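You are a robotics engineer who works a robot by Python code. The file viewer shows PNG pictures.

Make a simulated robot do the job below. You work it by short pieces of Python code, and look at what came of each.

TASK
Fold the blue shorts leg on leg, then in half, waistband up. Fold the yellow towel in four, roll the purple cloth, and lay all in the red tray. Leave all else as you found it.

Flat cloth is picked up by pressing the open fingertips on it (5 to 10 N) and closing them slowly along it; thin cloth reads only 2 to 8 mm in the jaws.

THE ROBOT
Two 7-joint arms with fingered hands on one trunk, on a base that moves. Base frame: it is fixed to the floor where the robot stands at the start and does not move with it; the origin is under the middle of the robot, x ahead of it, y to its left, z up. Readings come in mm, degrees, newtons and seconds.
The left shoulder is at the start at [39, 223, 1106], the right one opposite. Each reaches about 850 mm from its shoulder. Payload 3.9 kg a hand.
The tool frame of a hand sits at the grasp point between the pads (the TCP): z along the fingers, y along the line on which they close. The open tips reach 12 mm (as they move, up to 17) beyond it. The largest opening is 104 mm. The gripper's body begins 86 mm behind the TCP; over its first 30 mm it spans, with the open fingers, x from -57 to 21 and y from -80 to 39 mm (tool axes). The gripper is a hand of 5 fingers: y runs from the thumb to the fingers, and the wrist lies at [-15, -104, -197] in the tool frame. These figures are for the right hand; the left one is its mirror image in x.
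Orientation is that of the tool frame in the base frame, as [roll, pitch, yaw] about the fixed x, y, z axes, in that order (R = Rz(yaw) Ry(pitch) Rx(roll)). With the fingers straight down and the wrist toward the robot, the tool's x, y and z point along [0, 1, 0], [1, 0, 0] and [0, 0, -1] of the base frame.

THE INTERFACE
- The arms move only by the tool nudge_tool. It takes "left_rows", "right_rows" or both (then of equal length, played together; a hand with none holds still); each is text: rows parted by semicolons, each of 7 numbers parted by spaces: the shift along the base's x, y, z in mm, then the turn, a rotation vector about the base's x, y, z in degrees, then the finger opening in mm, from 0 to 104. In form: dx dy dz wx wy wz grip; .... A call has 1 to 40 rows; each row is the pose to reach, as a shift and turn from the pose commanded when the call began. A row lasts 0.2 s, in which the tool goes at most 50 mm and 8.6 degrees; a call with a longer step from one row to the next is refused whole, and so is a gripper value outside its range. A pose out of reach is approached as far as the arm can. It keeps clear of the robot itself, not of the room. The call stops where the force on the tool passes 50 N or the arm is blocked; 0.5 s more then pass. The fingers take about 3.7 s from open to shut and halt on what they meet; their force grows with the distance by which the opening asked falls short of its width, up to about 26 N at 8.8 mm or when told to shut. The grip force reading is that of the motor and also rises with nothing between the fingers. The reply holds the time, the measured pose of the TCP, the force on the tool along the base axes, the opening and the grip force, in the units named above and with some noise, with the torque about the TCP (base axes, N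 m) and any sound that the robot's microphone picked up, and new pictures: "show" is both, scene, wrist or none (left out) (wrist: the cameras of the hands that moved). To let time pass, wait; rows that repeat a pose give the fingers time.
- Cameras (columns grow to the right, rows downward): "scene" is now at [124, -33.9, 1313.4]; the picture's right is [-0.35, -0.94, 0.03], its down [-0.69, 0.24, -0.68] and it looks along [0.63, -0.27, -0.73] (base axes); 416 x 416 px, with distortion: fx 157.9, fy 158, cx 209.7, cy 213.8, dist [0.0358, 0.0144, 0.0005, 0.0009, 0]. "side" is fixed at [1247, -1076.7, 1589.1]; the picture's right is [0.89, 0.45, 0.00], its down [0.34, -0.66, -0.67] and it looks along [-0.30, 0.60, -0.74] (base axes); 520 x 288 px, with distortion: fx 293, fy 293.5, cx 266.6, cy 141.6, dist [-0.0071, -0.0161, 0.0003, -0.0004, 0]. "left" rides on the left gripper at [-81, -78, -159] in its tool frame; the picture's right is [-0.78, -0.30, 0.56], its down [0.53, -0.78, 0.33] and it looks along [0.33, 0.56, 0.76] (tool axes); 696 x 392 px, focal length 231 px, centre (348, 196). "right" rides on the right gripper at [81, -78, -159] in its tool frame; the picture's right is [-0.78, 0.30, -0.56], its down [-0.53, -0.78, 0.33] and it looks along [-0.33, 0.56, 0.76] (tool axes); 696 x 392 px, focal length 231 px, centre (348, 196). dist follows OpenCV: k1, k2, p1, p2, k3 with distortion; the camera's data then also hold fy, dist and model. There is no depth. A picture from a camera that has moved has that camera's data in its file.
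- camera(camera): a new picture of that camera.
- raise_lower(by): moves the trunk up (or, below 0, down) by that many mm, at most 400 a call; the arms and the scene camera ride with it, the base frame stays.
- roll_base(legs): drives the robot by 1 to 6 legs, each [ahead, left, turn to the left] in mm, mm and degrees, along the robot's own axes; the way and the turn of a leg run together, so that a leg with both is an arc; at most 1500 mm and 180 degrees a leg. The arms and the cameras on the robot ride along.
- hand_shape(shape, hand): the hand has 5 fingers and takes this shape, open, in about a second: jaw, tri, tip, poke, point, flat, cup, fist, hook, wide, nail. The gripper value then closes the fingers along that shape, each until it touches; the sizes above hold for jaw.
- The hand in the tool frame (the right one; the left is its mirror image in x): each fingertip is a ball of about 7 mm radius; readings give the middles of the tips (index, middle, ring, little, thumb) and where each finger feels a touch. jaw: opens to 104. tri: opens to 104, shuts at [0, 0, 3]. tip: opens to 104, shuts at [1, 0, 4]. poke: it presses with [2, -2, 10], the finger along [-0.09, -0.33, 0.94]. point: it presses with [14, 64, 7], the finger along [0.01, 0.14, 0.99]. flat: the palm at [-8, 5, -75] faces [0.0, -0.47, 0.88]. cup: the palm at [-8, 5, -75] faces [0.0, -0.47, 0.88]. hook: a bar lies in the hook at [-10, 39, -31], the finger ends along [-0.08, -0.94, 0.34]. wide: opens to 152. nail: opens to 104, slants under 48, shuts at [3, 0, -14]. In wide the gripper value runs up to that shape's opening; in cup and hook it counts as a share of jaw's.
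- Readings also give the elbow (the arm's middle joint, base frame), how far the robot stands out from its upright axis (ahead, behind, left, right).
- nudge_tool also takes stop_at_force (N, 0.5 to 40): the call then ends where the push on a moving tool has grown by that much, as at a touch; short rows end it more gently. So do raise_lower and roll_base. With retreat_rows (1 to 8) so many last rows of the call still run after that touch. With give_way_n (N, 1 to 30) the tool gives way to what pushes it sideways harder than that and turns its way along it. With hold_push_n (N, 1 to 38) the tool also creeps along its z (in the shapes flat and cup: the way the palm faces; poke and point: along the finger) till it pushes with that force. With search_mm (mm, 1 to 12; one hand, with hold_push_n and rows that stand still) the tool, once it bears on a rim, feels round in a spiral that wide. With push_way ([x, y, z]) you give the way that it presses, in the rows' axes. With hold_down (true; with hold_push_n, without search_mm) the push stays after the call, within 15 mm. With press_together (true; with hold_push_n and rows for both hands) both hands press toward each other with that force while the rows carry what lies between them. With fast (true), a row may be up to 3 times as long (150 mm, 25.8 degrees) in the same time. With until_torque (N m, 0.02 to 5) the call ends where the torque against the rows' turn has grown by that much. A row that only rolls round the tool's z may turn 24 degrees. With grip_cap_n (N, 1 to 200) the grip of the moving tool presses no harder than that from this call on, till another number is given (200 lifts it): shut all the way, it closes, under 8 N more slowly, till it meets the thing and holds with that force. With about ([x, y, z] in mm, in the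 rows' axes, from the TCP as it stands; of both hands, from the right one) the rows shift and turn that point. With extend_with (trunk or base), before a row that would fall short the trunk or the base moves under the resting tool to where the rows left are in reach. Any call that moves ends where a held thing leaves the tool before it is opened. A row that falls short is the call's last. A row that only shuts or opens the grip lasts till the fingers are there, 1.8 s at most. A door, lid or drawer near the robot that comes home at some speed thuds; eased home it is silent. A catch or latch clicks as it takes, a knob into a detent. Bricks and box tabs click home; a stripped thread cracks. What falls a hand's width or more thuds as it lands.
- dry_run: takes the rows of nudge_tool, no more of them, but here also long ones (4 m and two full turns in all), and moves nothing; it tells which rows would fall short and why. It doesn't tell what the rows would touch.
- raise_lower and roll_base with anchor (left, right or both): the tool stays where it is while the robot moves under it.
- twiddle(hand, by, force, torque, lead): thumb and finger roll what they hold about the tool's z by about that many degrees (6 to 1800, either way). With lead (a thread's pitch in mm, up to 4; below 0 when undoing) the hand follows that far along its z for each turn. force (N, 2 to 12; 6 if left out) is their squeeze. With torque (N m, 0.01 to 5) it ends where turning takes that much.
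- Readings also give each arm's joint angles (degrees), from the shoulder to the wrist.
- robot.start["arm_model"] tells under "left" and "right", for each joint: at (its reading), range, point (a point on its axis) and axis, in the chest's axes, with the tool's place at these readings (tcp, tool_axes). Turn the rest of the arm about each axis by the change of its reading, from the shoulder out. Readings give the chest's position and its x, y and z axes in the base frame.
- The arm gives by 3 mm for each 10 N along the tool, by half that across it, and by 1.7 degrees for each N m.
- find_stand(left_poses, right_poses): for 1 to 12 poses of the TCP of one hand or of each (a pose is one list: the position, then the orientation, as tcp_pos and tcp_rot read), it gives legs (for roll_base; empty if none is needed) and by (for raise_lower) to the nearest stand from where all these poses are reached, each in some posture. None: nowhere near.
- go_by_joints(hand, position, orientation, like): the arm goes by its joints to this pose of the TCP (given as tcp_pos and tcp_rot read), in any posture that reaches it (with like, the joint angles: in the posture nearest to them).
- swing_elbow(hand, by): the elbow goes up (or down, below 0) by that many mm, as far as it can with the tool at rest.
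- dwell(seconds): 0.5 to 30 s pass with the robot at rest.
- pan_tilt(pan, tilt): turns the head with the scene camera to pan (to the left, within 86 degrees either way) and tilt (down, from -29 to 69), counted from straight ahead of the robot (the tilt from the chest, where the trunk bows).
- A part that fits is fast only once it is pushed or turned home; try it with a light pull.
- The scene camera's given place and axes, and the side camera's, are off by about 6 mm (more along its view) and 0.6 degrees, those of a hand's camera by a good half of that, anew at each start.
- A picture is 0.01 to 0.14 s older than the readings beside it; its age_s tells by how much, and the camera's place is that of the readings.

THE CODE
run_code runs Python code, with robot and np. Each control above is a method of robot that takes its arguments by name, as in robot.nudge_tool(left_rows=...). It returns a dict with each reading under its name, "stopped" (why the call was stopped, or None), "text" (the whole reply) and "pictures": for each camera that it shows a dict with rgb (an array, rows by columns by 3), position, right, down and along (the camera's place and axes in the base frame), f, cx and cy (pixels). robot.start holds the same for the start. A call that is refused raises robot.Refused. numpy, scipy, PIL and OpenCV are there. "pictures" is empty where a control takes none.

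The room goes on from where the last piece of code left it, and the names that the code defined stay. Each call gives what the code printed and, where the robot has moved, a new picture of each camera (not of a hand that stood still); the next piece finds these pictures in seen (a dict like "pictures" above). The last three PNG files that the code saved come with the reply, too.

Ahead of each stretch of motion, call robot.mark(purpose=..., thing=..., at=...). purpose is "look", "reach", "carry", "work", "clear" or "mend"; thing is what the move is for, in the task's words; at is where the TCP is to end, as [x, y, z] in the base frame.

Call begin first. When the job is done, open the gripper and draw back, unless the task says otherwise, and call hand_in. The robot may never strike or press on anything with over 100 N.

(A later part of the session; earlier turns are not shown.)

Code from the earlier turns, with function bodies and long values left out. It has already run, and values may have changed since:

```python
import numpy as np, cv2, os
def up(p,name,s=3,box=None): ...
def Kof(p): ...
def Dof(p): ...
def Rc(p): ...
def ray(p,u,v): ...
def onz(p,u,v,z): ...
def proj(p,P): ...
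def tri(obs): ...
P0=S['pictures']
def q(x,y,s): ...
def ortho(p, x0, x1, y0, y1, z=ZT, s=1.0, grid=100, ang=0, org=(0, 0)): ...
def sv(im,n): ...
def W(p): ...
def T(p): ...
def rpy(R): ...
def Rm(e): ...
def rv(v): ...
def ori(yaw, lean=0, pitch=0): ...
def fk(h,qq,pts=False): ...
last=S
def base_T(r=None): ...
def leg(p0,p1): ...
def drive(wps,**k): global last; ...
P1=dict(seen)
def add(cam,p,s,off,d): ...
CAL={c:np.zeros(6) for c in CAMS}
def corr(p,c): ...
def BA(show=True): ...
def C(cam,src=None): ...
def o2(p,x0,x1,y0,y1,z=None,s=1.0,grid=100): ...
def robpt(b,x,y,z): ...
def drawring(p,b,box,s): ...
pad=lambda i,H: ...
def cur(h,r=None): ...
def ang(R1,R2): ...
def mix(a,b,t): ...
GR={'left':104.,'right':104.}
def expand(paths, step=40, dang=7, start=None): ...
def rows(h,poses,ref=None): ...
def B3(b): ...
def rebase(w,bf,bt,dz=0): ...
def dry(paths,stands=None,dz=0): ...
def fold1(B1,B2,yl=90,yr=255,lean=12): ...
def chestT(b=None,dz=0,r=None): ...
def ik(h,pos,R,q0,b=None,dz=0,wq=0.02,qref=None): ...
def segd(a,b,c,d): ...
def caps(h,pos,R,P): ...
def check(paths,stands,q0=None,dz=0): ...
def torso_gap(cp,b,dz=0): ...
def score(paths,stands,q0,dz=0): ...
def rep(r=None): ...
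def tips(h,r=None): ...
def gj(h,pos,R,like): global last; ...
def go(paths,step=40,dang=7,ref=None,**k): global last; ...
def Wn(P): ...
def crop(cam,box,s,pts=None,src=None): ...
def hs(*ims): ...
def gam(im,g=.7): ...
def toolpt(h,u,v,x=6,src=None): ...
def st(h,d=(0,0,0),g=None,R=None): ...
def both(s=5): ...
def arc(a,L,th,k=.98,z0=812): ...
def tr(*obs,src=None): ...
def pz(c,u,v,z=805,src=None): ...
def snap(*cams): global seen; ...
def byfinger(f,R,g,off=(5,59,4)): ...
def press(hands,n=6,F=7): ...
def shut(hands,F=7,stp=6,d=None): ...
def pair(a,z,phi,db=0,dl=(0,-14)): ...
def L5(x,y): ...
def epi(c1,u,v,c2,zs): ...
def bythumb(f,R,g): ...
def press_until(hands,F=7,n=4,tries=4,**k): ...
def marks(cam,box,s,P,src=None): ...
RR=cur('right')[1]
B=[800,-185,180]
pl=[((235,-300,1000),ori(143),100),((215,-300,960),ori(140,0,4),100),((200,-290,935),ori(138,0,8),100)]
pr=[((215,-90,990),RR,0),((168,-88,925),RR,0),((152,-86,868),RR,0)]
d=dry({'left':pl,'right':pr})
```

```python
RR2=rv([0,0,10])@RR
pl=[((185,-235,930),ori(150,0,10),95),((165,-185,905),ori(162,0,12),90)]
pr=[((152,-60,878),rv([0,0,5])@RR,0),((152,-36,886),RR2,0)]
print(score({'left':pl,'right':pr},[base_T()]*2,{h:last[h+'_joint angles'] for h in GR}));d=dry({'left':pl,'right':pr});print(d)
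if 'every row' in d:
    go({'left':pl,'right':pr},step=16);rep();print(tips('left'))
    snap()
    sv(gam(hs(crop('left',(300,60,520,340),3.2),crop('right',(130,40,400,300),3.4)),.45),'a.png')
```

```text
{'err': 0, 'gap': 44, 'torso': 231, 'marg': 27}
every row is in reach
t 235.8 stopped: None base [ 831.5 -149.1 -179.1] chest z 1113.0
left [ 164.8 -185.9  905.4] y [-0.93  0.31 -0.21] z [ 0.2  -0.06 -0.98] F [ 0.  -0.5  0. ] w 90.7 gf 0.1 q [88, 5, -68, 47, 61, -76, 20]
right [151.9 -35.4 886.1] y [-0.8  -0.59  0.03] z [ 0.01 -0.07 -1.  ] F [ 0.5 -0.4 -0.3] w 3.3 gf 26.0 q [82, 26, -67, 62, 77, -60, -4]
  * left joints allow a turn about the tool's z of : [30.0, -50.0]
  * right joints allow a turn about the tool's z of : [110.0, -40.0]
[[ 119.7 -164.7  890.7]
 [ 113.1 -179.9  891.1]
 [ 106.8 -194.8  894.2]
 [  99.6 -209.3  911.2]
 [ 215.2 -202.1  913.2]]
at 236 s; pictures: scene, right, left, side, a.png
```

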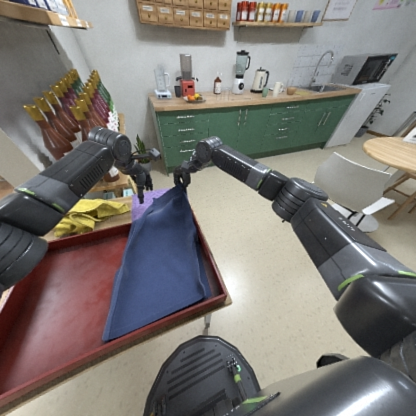

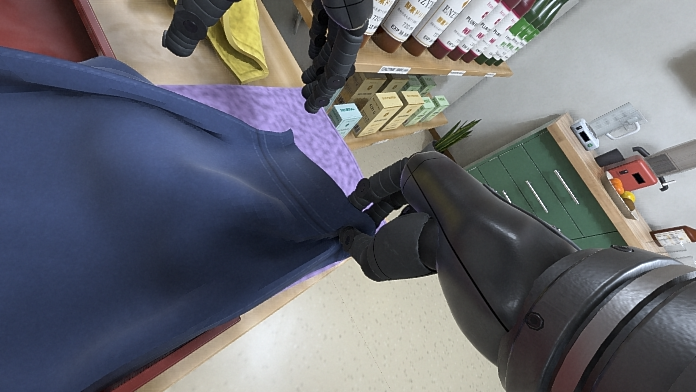

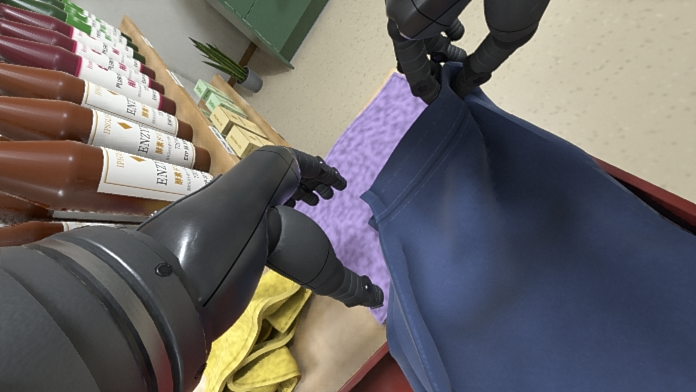

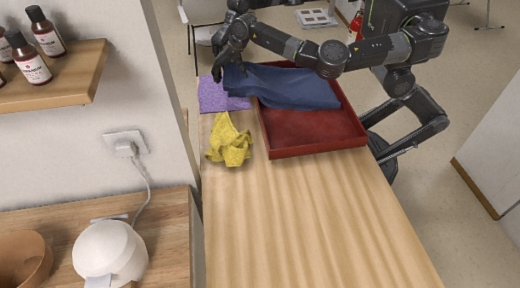

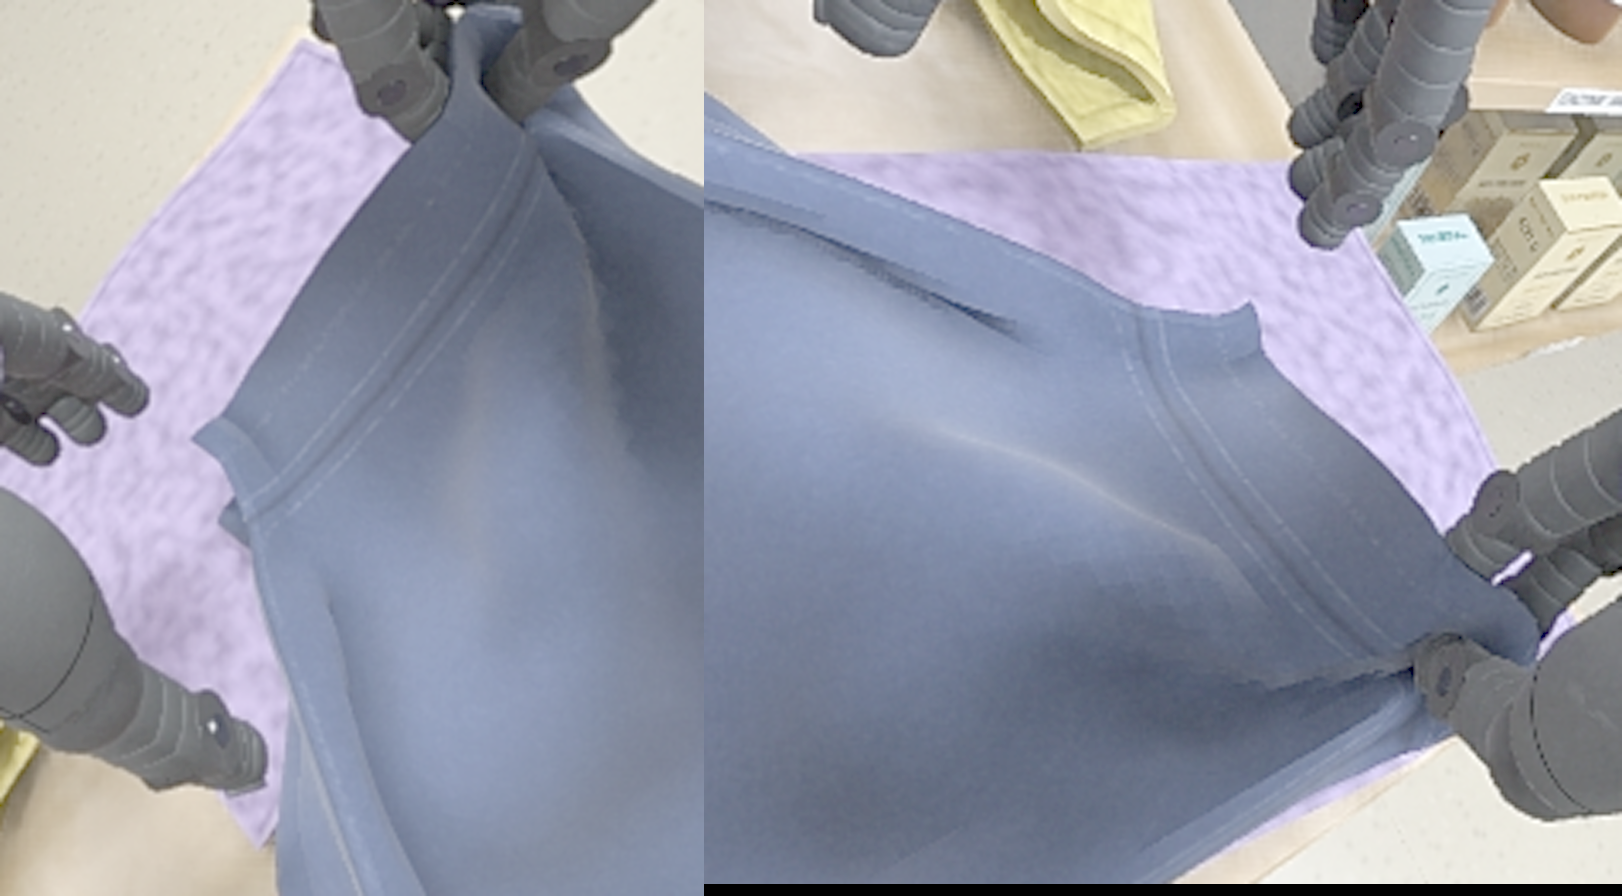

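```python
print('R corner',tr(('left',359.7,196.5),('right',290.8,128.5)),'R base',tr(('left',368.5,189),('right',293.5,143)),'seam side',tr(('left',377,219),('right',257.5,130)))
for z in(810,820,830,840): print('L corner',pz('left',368,222.5,z))
sv(gam(crop('side',(205,40,285,120),10),.5),'a.png')
```

```text
R corner (array([ 122.4, -166. ,  850.2]), [0.1, 0.1]) R base (array([ 119.6, -154.8,  837.9]), [0.3, 0.3]) seam side (array([ 155.1, -172. ,  846.2]), [1.4, 1.4])
L corner [ 135.  -190.5  810. ]
L corner [ 138.7 -188.   820. ]
L corner [ 142.5 -185.5  830. ]
L corner [ 146.2 -183.   840. ]
at 236 s; pictures: a.png
```

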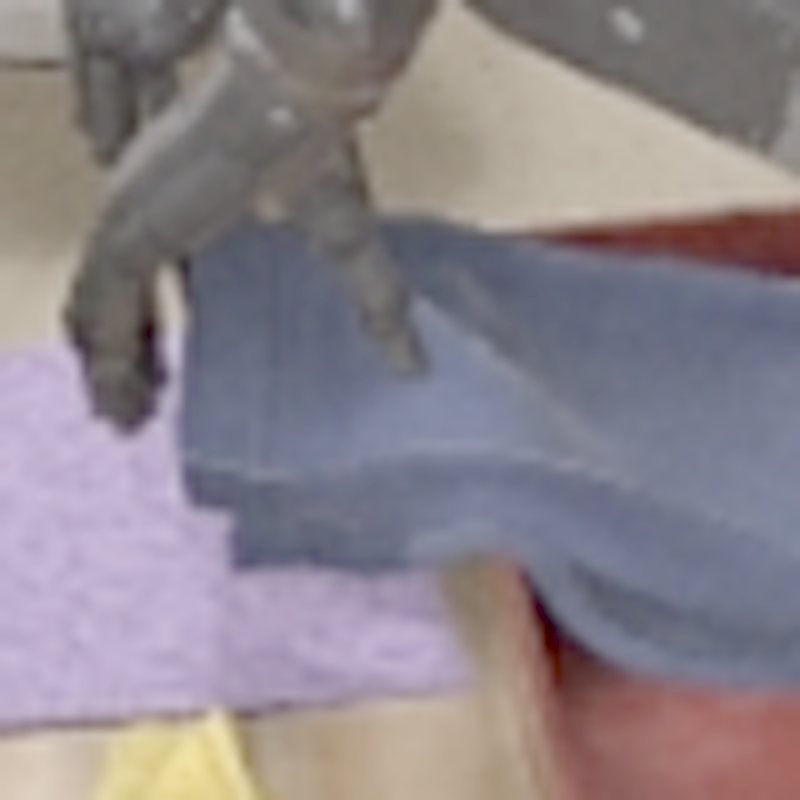

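```python
robot.mark(purpose='reach',thing='blue shorts',at=W([180,-158,835]).tolist())
b=base_T();drive([[b[0]-45,b[1]-25,b[2]]],anchor='both')
def bf(f,R,g): return byfinger(f,R,g,off=(2.5,g/2+7.5,4.2))
pl=[bf((100,-147,865),ori(168,0,22),90),bf((100,-147,817),ori(168,0,24),90),bf((138,-151,816.5),ori(168,0,24),58),bf((160,-153,820),ori(168,0,18),30),bf((174,-155,830),ori(168,0,8),0),bf((174,-155,830),ori(168,0,8),0),bf((174,-155,830),ori(168,0,8),0)]
print(score({'left':pl,'right':[st('right')]*len(pl)},[base_T()]*len(pl),{h:last[h+'_joint angles'] for h in GR}));d=dry({'left':pl});print(d)
if 'every row' in d:
    go({'left':pl[:2]},step=12);print(tips('left'),last['left_force'])
    go({'left':pl[2:]},step=5,dang=2);rep();print(tips('left'))
    snap()
    sv(gam(hs(crop('left',(300,60,520,340),3.2),crop('right',(130,40,400,300),3.4)),.45),'a.png')
```

```text
[[45.4, 24.3, 0.0]] None [ 786.2 -178.1 -179.3]
{'err': 3, 'gap': 15, 'torso': 189, 'marg': 4}
left hand would fall short: row 2 (row 2: the arm is stretched; short by 11.0 mm and 1.0 degrees; another posture of the arm reaches the last pose; with extend_with the robot looks for a place from which the rows are in reach)
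at 238 s; pictures: scene, side
```

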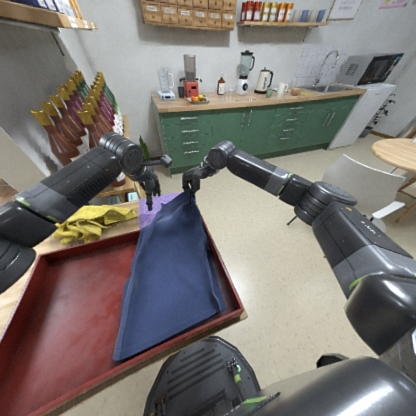

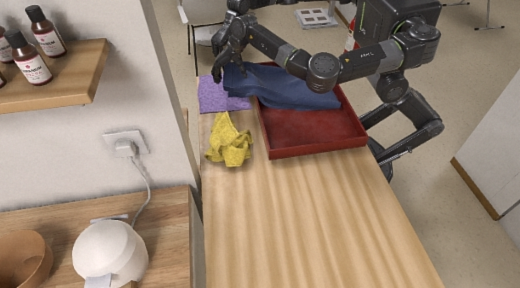

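```python
Y=164
pl=[bf((104,-146,865),ori(Y,0,18),96),bf((104,-146,817),ori(Y,0,19),96),bf((138,-149,816.5),ori(Y,0,23),62),bf((160,-152,820),ori(Y,0,18),30),bf((174,-154,830),ori(Y,0,8),0),bf((174,-154,830),ori(Y,0,8),0),bf((174,-154,830),ori(Y,0,8),0)]
d=dry({'left':pl});print(d)
if 'every row' in d:
    go({'left':pl[:2]},step=12);print(tips('left'),last['left_force'])
    go({'left':pl[2:]},step=5,dang=2);rep();print(tips('left'))
    snap()
    sv(gam(hs(crop('left',(300,60,520,340),3.2),crop('right',(130,40,400,300),3.4)),.45),'a.png')
```

```text
every row is in reach
[[ 106.7 -136.9  818.2]
 [ 103.5 -154.   817.8]
 [  97.4 -169.   819.9]
 [  88.5 -183.1  838.6]
 [ 205.7 -172.   854.6]] [0.7, -0.2, 0.2]
t 244.0 stopped: None base [ 786.2 -178.1 -179.3] chest z 1113.0
left [ 181.3 -154.6  835.3] y [-0.95  0.27 -0.14] z [ 0.14 -0.03 -0.99] F [-0.4 -0.5  0.5] w 0.0 gf 25.6 q [84, 9, -84, 68, 58, -69, 46]
right [151.9 -37.1 885.9] y [-0.8  -0.6   0.03] z [ 0.01 -0.07 -1.  ] F [ 0.5 -0.9 -0.5] w 3.3 gf 26.1 q [79, 36, -68, 77, 76, -60, 2]
  * left_mean force : [-0.16, -0.73, 0.55]
  * right_mean force : [0.9, -0.32, -0.47]
  * left joints allow a turn about the tool's z of : [70.0, -70.0]
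[[ 181.1 -147.4  830.6]
 [ 177.7 -166.7  831.5]
 [ 173.8 -180.7  834.3]
 [ 166.7 -195.4  847. ]
 [ 191.8 -156.2  833.2]]
at 244 s; pictures: scene, left, side, a.png
```

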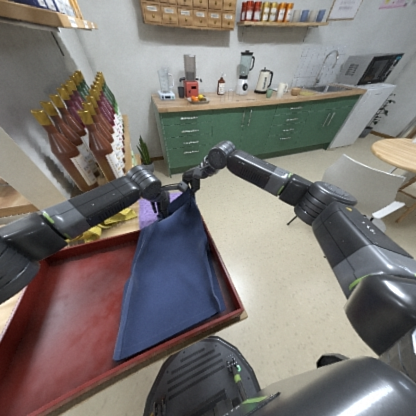

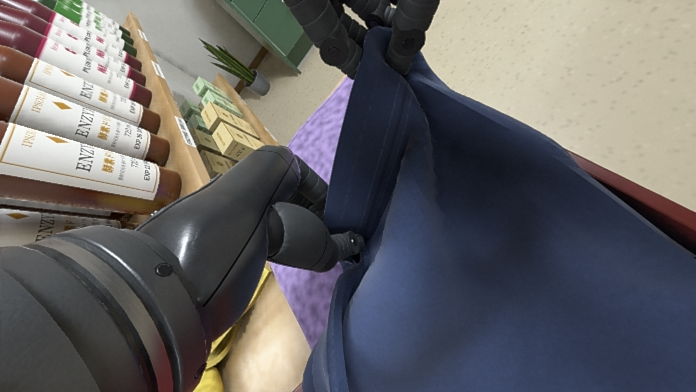

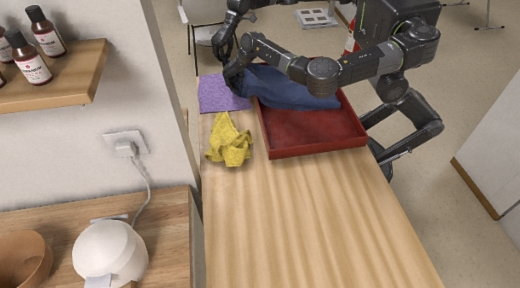

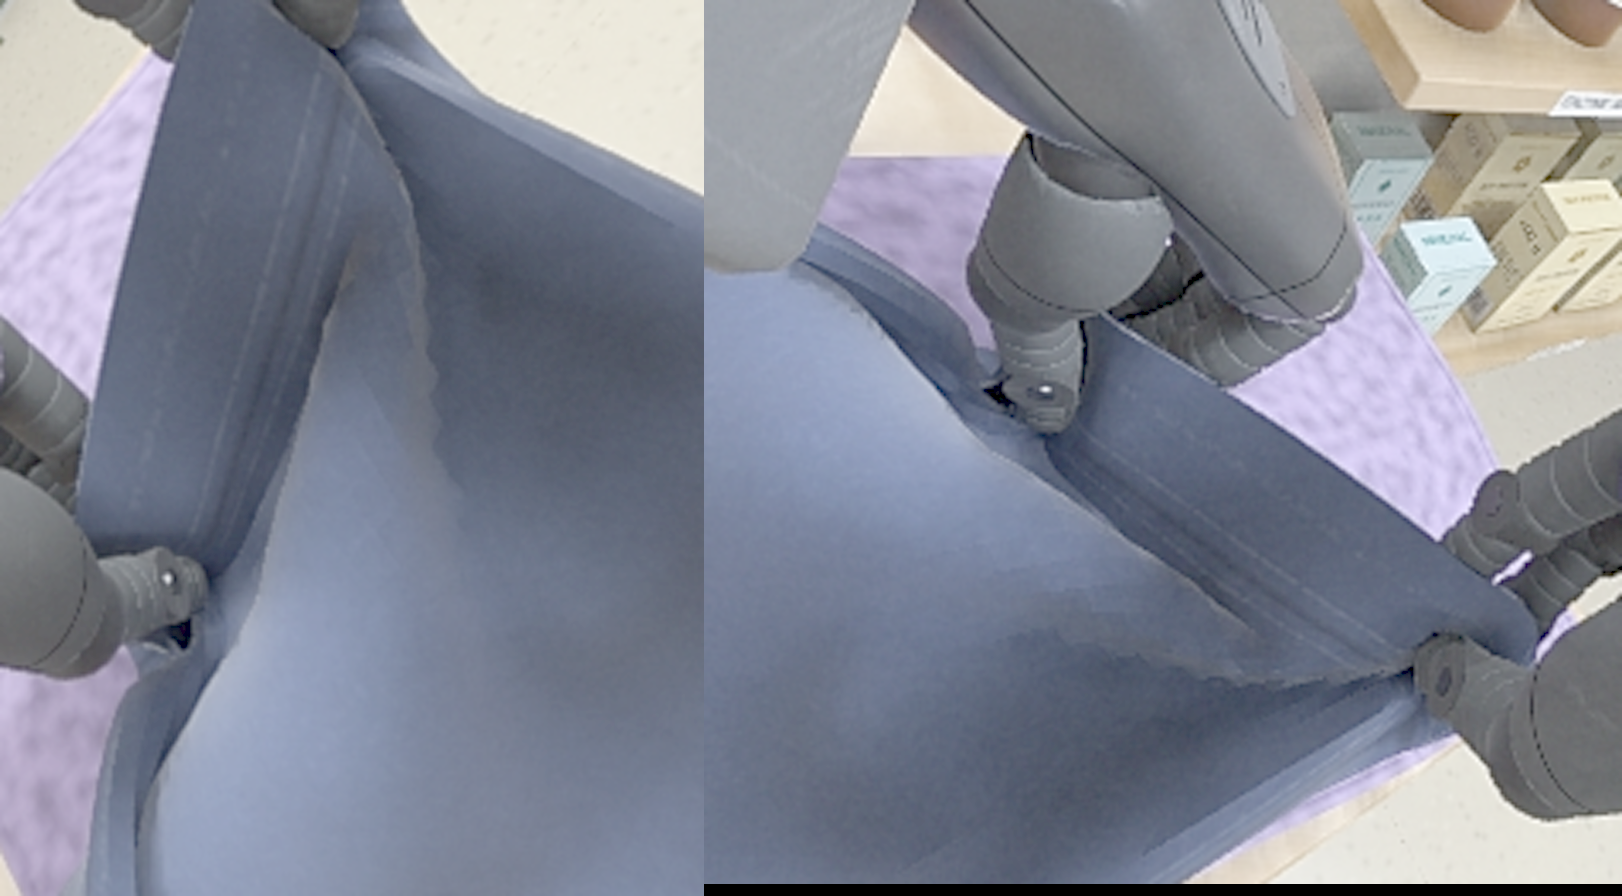

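```python
import inspect
snap('scene','side','left','right')
print(cur('left'),cur('right'),base_T(),GR)
```

```text
(array([ 181.32168207, -154.57262892,  835.3       ]), array([[-0.27563064, -0.95163895,  0.13568734],
       [-0.96123827,  0.27388884, -0.0317158 ],
       [-0.00698126, -0.13916971, -0.99024394]])) (array([151.9029379 , -37.14010578, 885.9       ]), array([[ 0.59657322, -0.80247421,  0.01164171],
       [-0.80036438, -0.59595147, -0.06525877],
       [ 0.05930637,  0.02961403, -0.99780046]])) [ 786.18597175 -178.06818307 -179.3       ] {'left': 0.0, 'right': 0.0}
at 244 s; pictures: none, as the robot has not moved
```

```python
sv(hs([crop('side',(150,40,330,200),5)]),'a.png')
sv(hs([gam(seen['left']['rgb'],0.8),gam(seen['right']['rgb'],0.8)]),'b.png')
sv(crop('scene',(60,60,360,330),3),'c.png')
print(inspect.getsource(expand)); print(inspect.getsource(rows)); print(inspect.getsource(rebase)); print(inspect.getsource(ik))
```

```text
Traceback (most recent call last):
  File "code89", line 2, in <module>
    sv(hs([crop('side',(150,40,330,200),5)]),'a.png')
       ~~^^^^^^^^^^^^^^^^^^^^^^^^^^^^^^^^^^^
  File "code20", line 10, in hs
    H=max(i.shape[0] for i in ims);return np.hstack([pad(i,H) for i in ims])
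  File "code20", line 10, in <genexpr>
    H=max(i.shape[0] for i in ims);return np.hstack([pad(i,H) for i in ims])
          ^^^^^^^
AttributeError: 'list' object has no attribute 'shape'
at 244 s; pictures: none, as the robot has not moved
```

```python
sv(crop('side',(150,40,330,200),5),'a.png')
sv(hs(gam(seen['left']['rgb'],0.8),gam(seen['right']['rgb'],0.8)),'b.png')
sv(crop('scene',(60,60,360,330),3),'c.png')
```

```text
at 244 s; pictures: a.png, b.png, c.png
```

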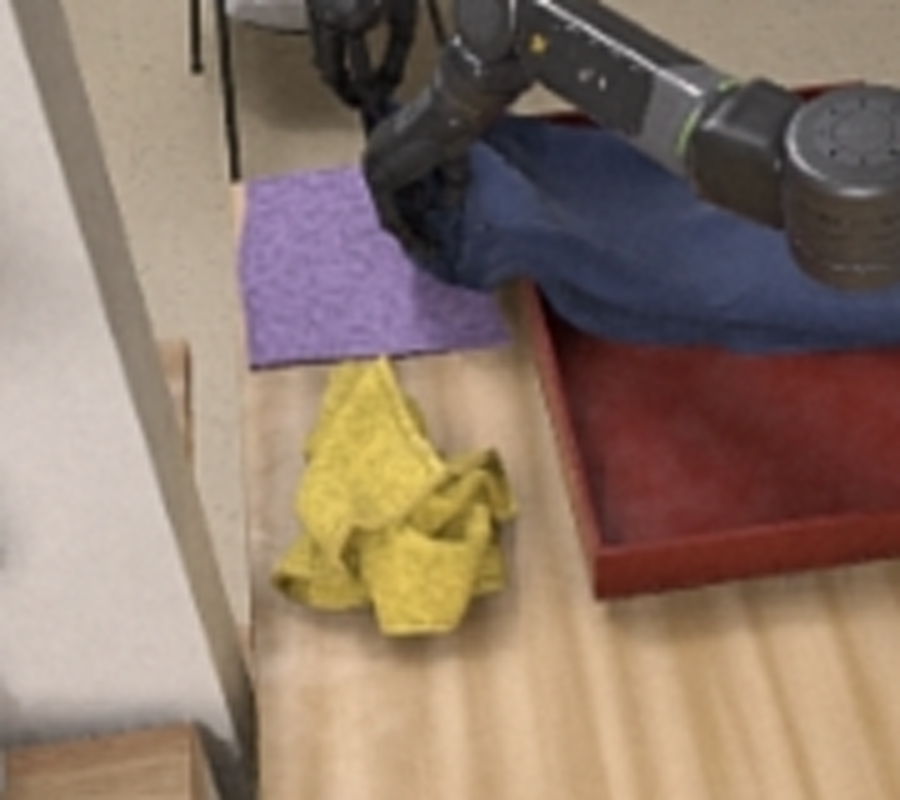

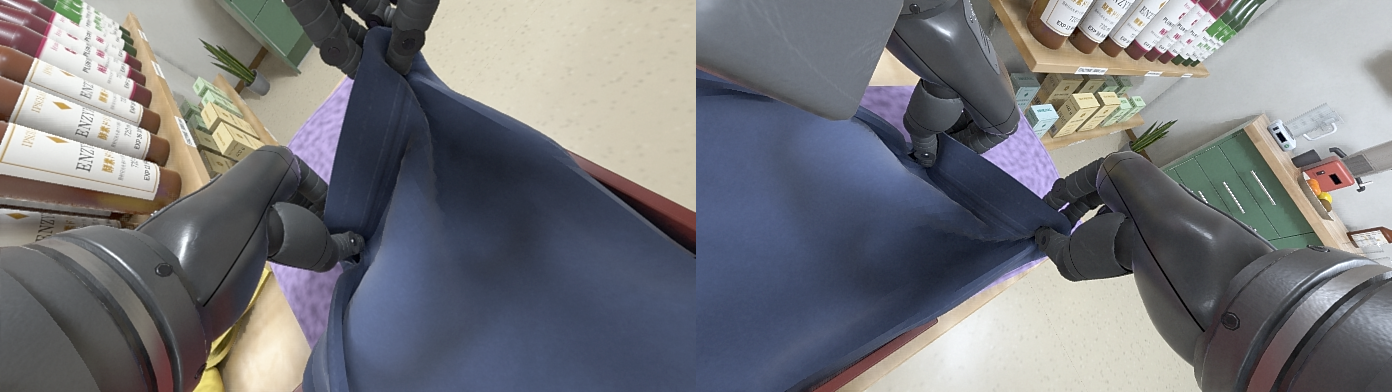

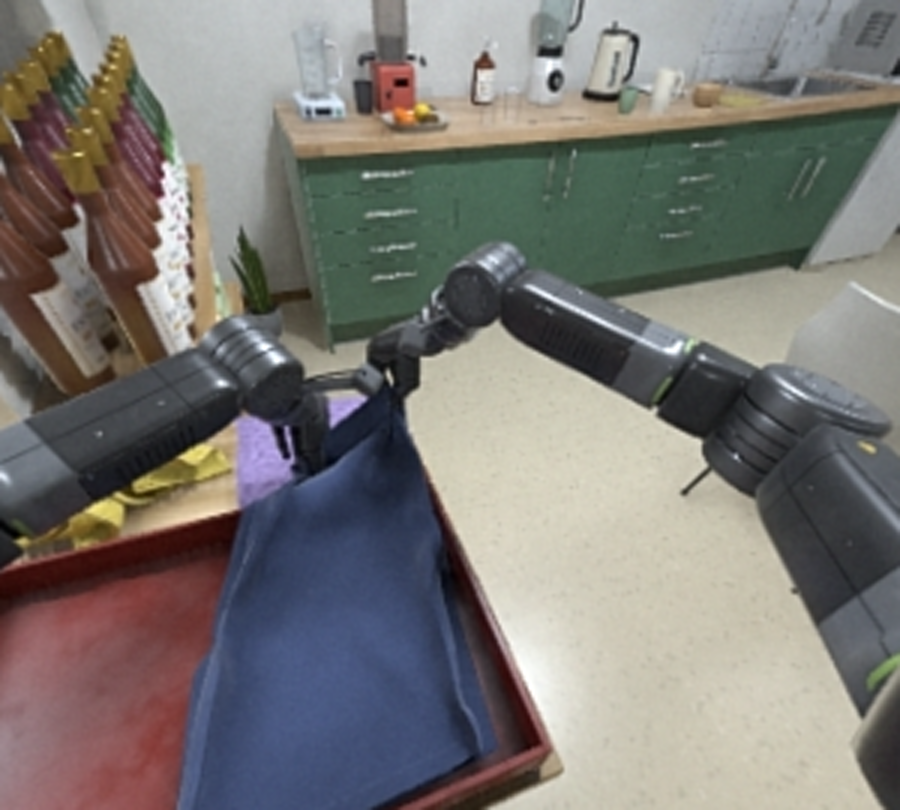

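```python
RL2=ori(160,0,4)
P={'left':[((183,-158,865),ori(163,0,7),0),((196,-180,910),RL2,0),((215,-195,935),RL2,0)],
   'right':[((156,-39,895),RR2,0),((178,-56,925),ori(212,0,2),0),((200,-69,950),ori(208,0,3),0)]}
b=base_T()
print(score(P,[b]*3,{h:last[h+'_joint angles'] for h in P}));print(dry(P))
robot.mark(purpose='work',thing='blue shorts',at=W([215,-195,935]).tolist())
go(P,step=20);rep()
snap('scene','side','left','right')
sv(crop('side',(150,10,330,170),5),'a.png')
sv(hs(gam(seen['left']['rgb'],0.8),gam(seen['right']['rgb'],0.8)),'b.png')
sv(crop('scene',(60,90,360,380),3),'c.png')
```

```text
{'err': 0, 'gap': -7, 'torso': 238, 'marg': 33}
every row is in reach
t 245.8 stopped: None base [ 786.2 -178.1 -179.3] chest z 1112.5
left [ 214.6 -195.6  934.7] y [-0.94  0.34 -0.07] z [ 0.07 -0.03 -1.  ] F [-0.1 -0.2 -0.1] w 0.0 gf 25.8 q [92, 21, -79, 88, 62, -76, 46]
right [200.  -69.1 950.1] y [-0.88 -0.47 -0.06] z [ 0.05  0.03 -1.  ] F [-0.4 -0.2 -0.2] w 3.3 gf 26.1 q [87, 35, -70, 91, 68, -75, 27]
  * left joints allow a turn about the tool's z of : [100.0, -90.0]
  * right joints allow a turn about the tool's z of : [140.0, -100.0]
at 246 s; pictures: scene, right, left, side, a.png, b.png, c.png
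```

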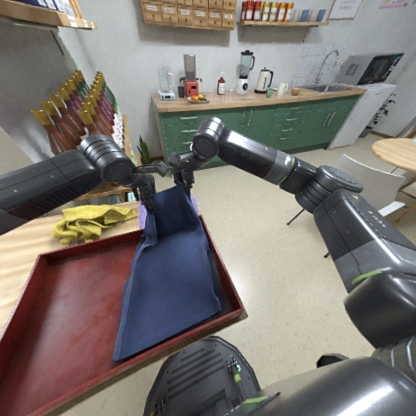

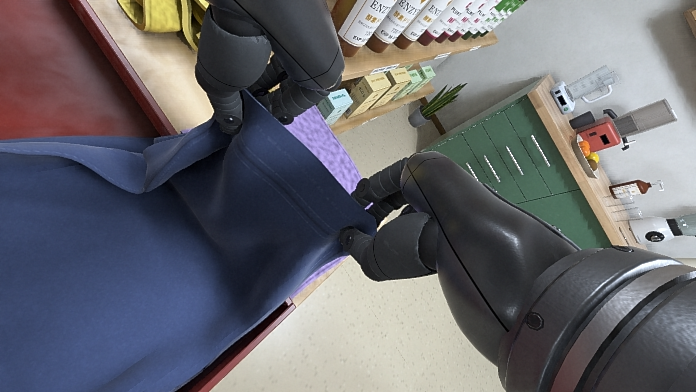

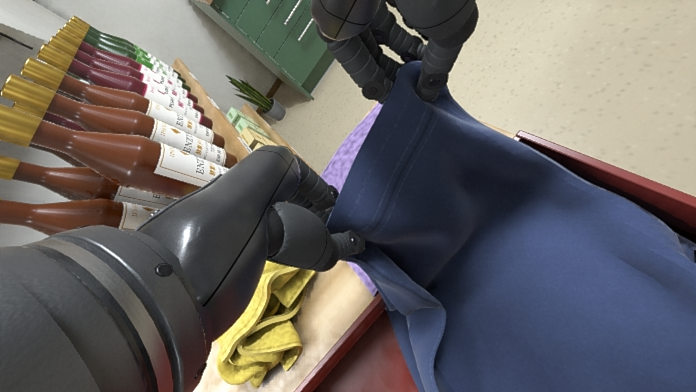

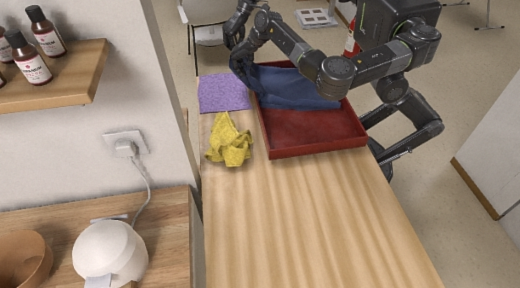

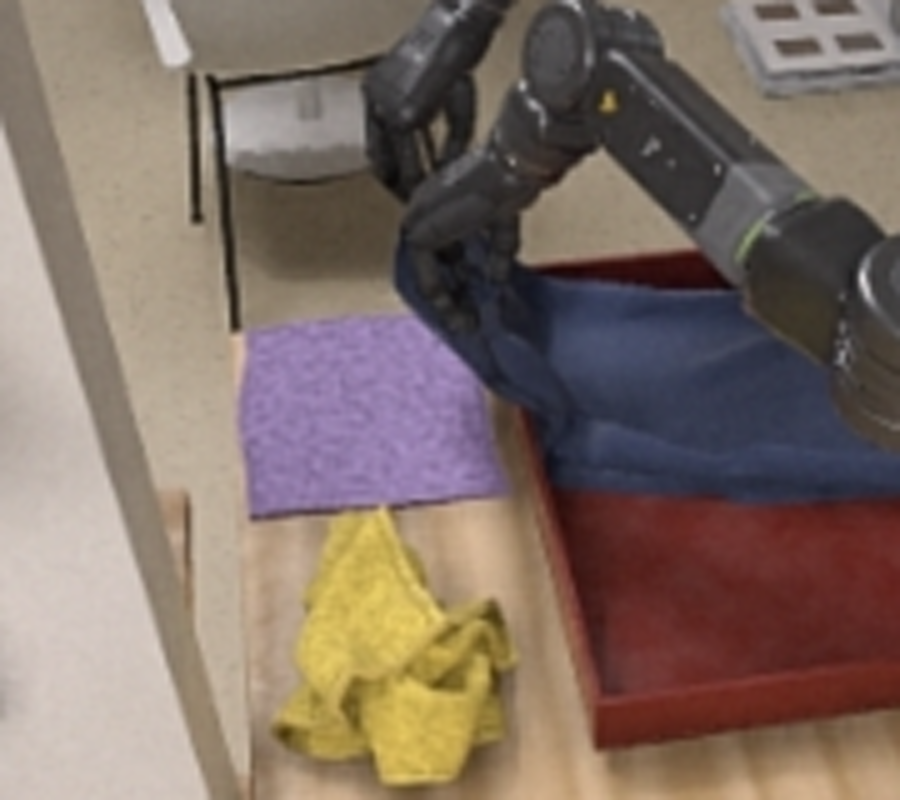

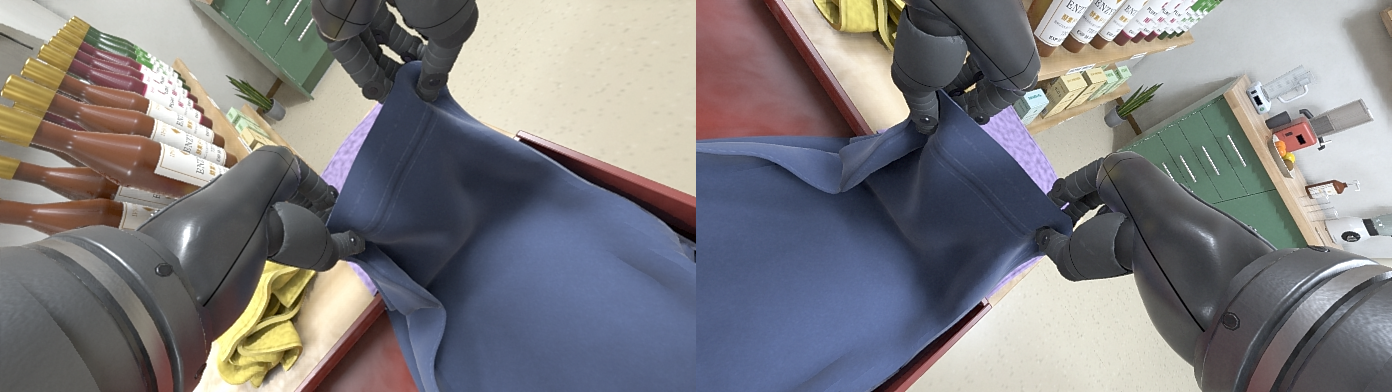

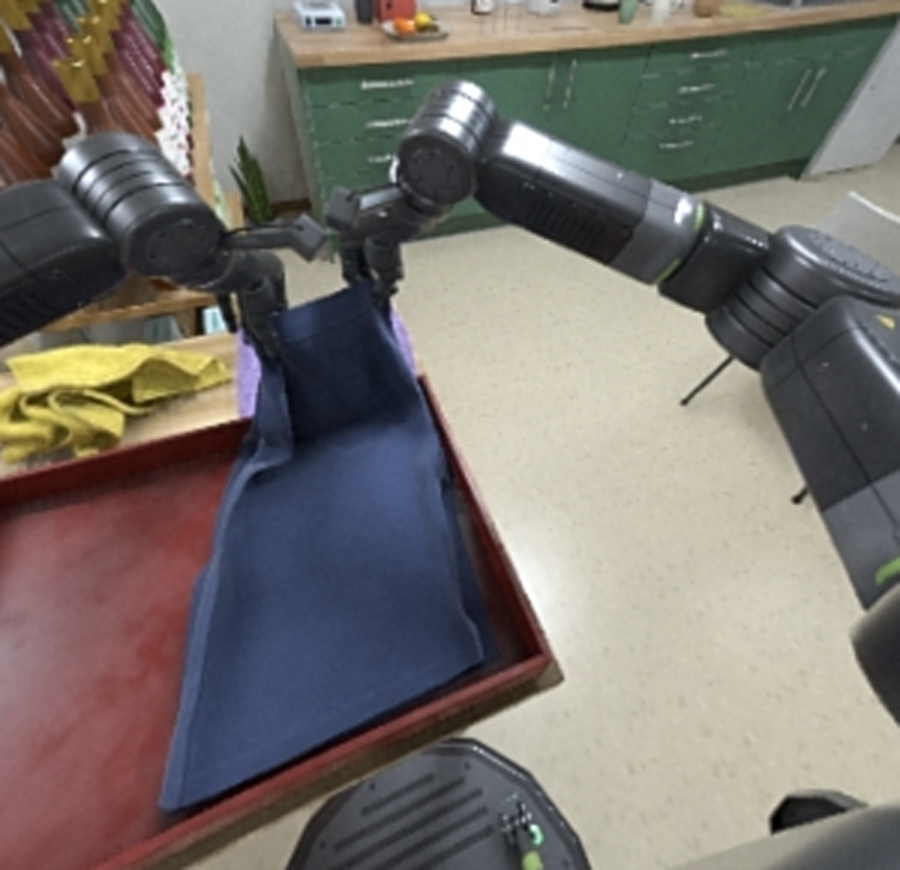

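```python
pl=cur('left')[0];pr=cur('right')[0]
im=crop('side',(215,35,285,115),12,pts=np.array([pl,pr,[246,-250,852],[246,-200,852]]))
sv(gam(im,0.55),'a.png')
sv(gam(crop('left',(280,140,500,380),4),0.6),'b.png')
sv(gam(crop('right',(100,40,420,260),3),0.6),'c.png')
```

```text
at 246 s; pictures: a.png, b.png, c.png
```

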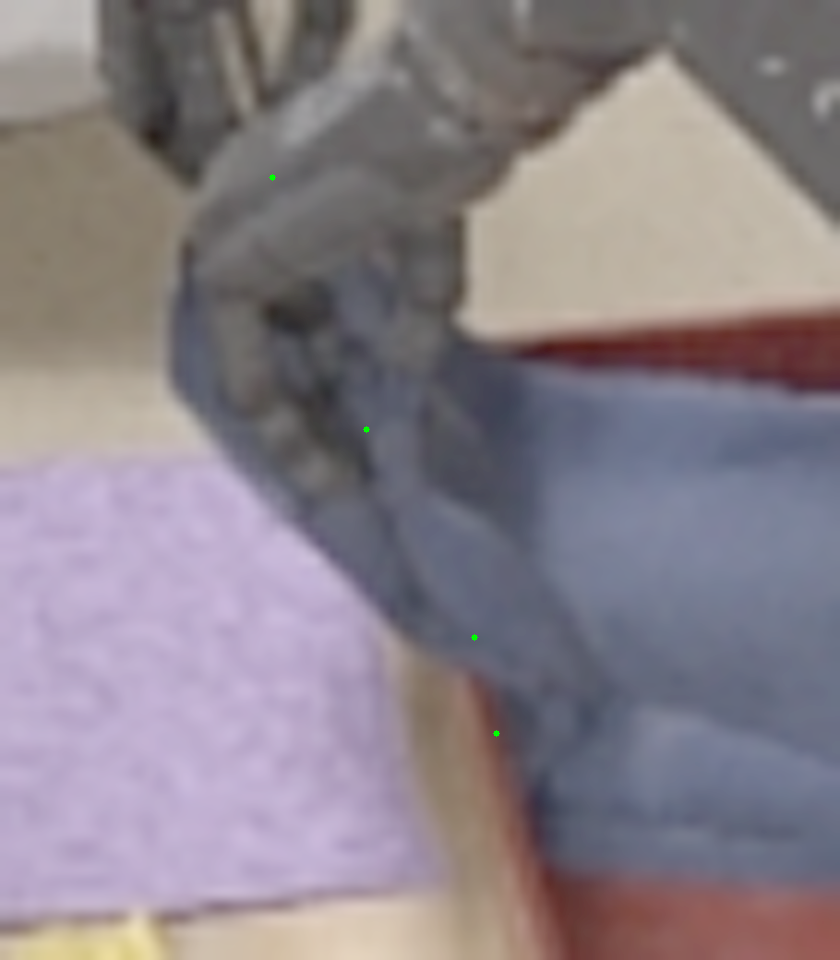

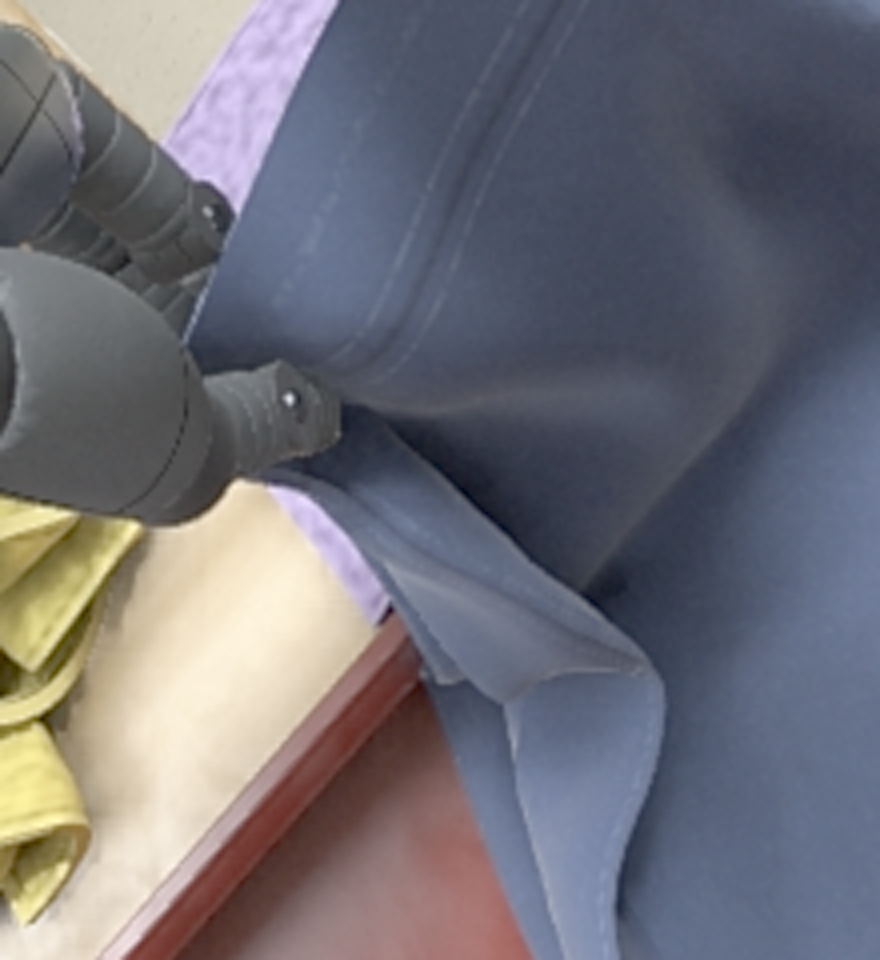

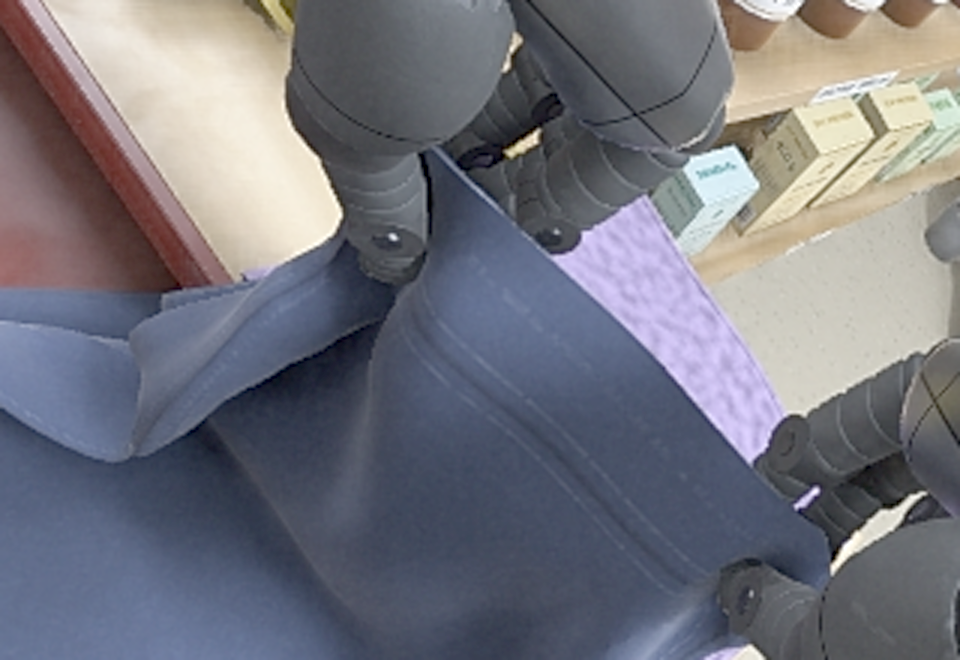

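```python
for nm,(x,y) in dict(corner=(172,380),top=(195,240),mid=(300,520),knee=(410,635),rim=(470,675)).items():
    u=215+x/12-.5;v=35+y/12-.5
    print(nm)
    for z in (830,855,880,905,930,955):
        p=np.array(pz('side',u,v,z));print('  ',p.round(),'to right pinch',np.linalg.norm(p[:3]-pr).round() if len(p)==3 else '')
ims=[]
for i in range(6):
    snap('side');ims.append(seen['side']['rgb'].astype(float))
av=np.mean(ims,0)[35:115,215:285].astype(np.uint8)
sv(gam(cv2.resize(av,None,fx=12,fy=12,interpolation=cv2.INTER_LANCZOS4),0.55),'a.png')
sv(gam(crop('scene',(125,165,215,265),9),0.55),'b.png')
```

```text
corner
   [161.  -1. 830.] to right pinch 143.0
   [160. -38. 855.] to right pinch 108.0
   [159. -76. 880.] to right pinch 81.0
   [ 158. -114.  905.] to right pinch 76.0
   [ 157. -151.  930.] to right pinch 95.0
   [ 156. -189.  955.] to right pinch 128.0
top
   [179.  92. 830.] to right pinch 202.0
   [177.  52. 855.] to right pinch 155.0
   [175.  11. 880.] to right pinch 109.0
   [174. -30. 905.] to right pinch 65.0
   [172. -70. 930.] to right pinch 34.0
   [ 170. -111.  955.] to right pinch 51.0
mid
   [198. -95. 830.] to right pinch 123.0
   [ 196. -130.  855.] to right pinch 113.0
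   [ 194. -164.  880.] to right pinch 118.0
   [ 191. -198.  905.] to right pinch 137.0
   [ 189. -233.  930.] to right pinch 165.0
   [ 187. -267.  955.] to right pinch 199.0
knee
   [ 228. -167.  830.] to right pinch 157.0
   [ 225. -199.  855.] to right pinch 163.0
   [ 222. -231.  880.] to right pinch 177.0
   [ 218. -263.  905.] to right pinch 200.0
   [ 215. -295.  930.] to right pinch 227.0
   [ 212. -327.  955.] to right pinch 258.0
rim
   [ 245. -192.  830.] to right pinch 177.0
   [ 241. -223.  855.] to right pinch 185.0
   [ 238. -254.  880.] to right pinch 201.0
   [ 234. -285.  905.] to right pinch 223.0
   [ 230. -316.  930.] to right pinch 250.0
   [ 226. -348.  955.] to right pinch 280.0
at 247 s; pictures: a.png, b.png
```

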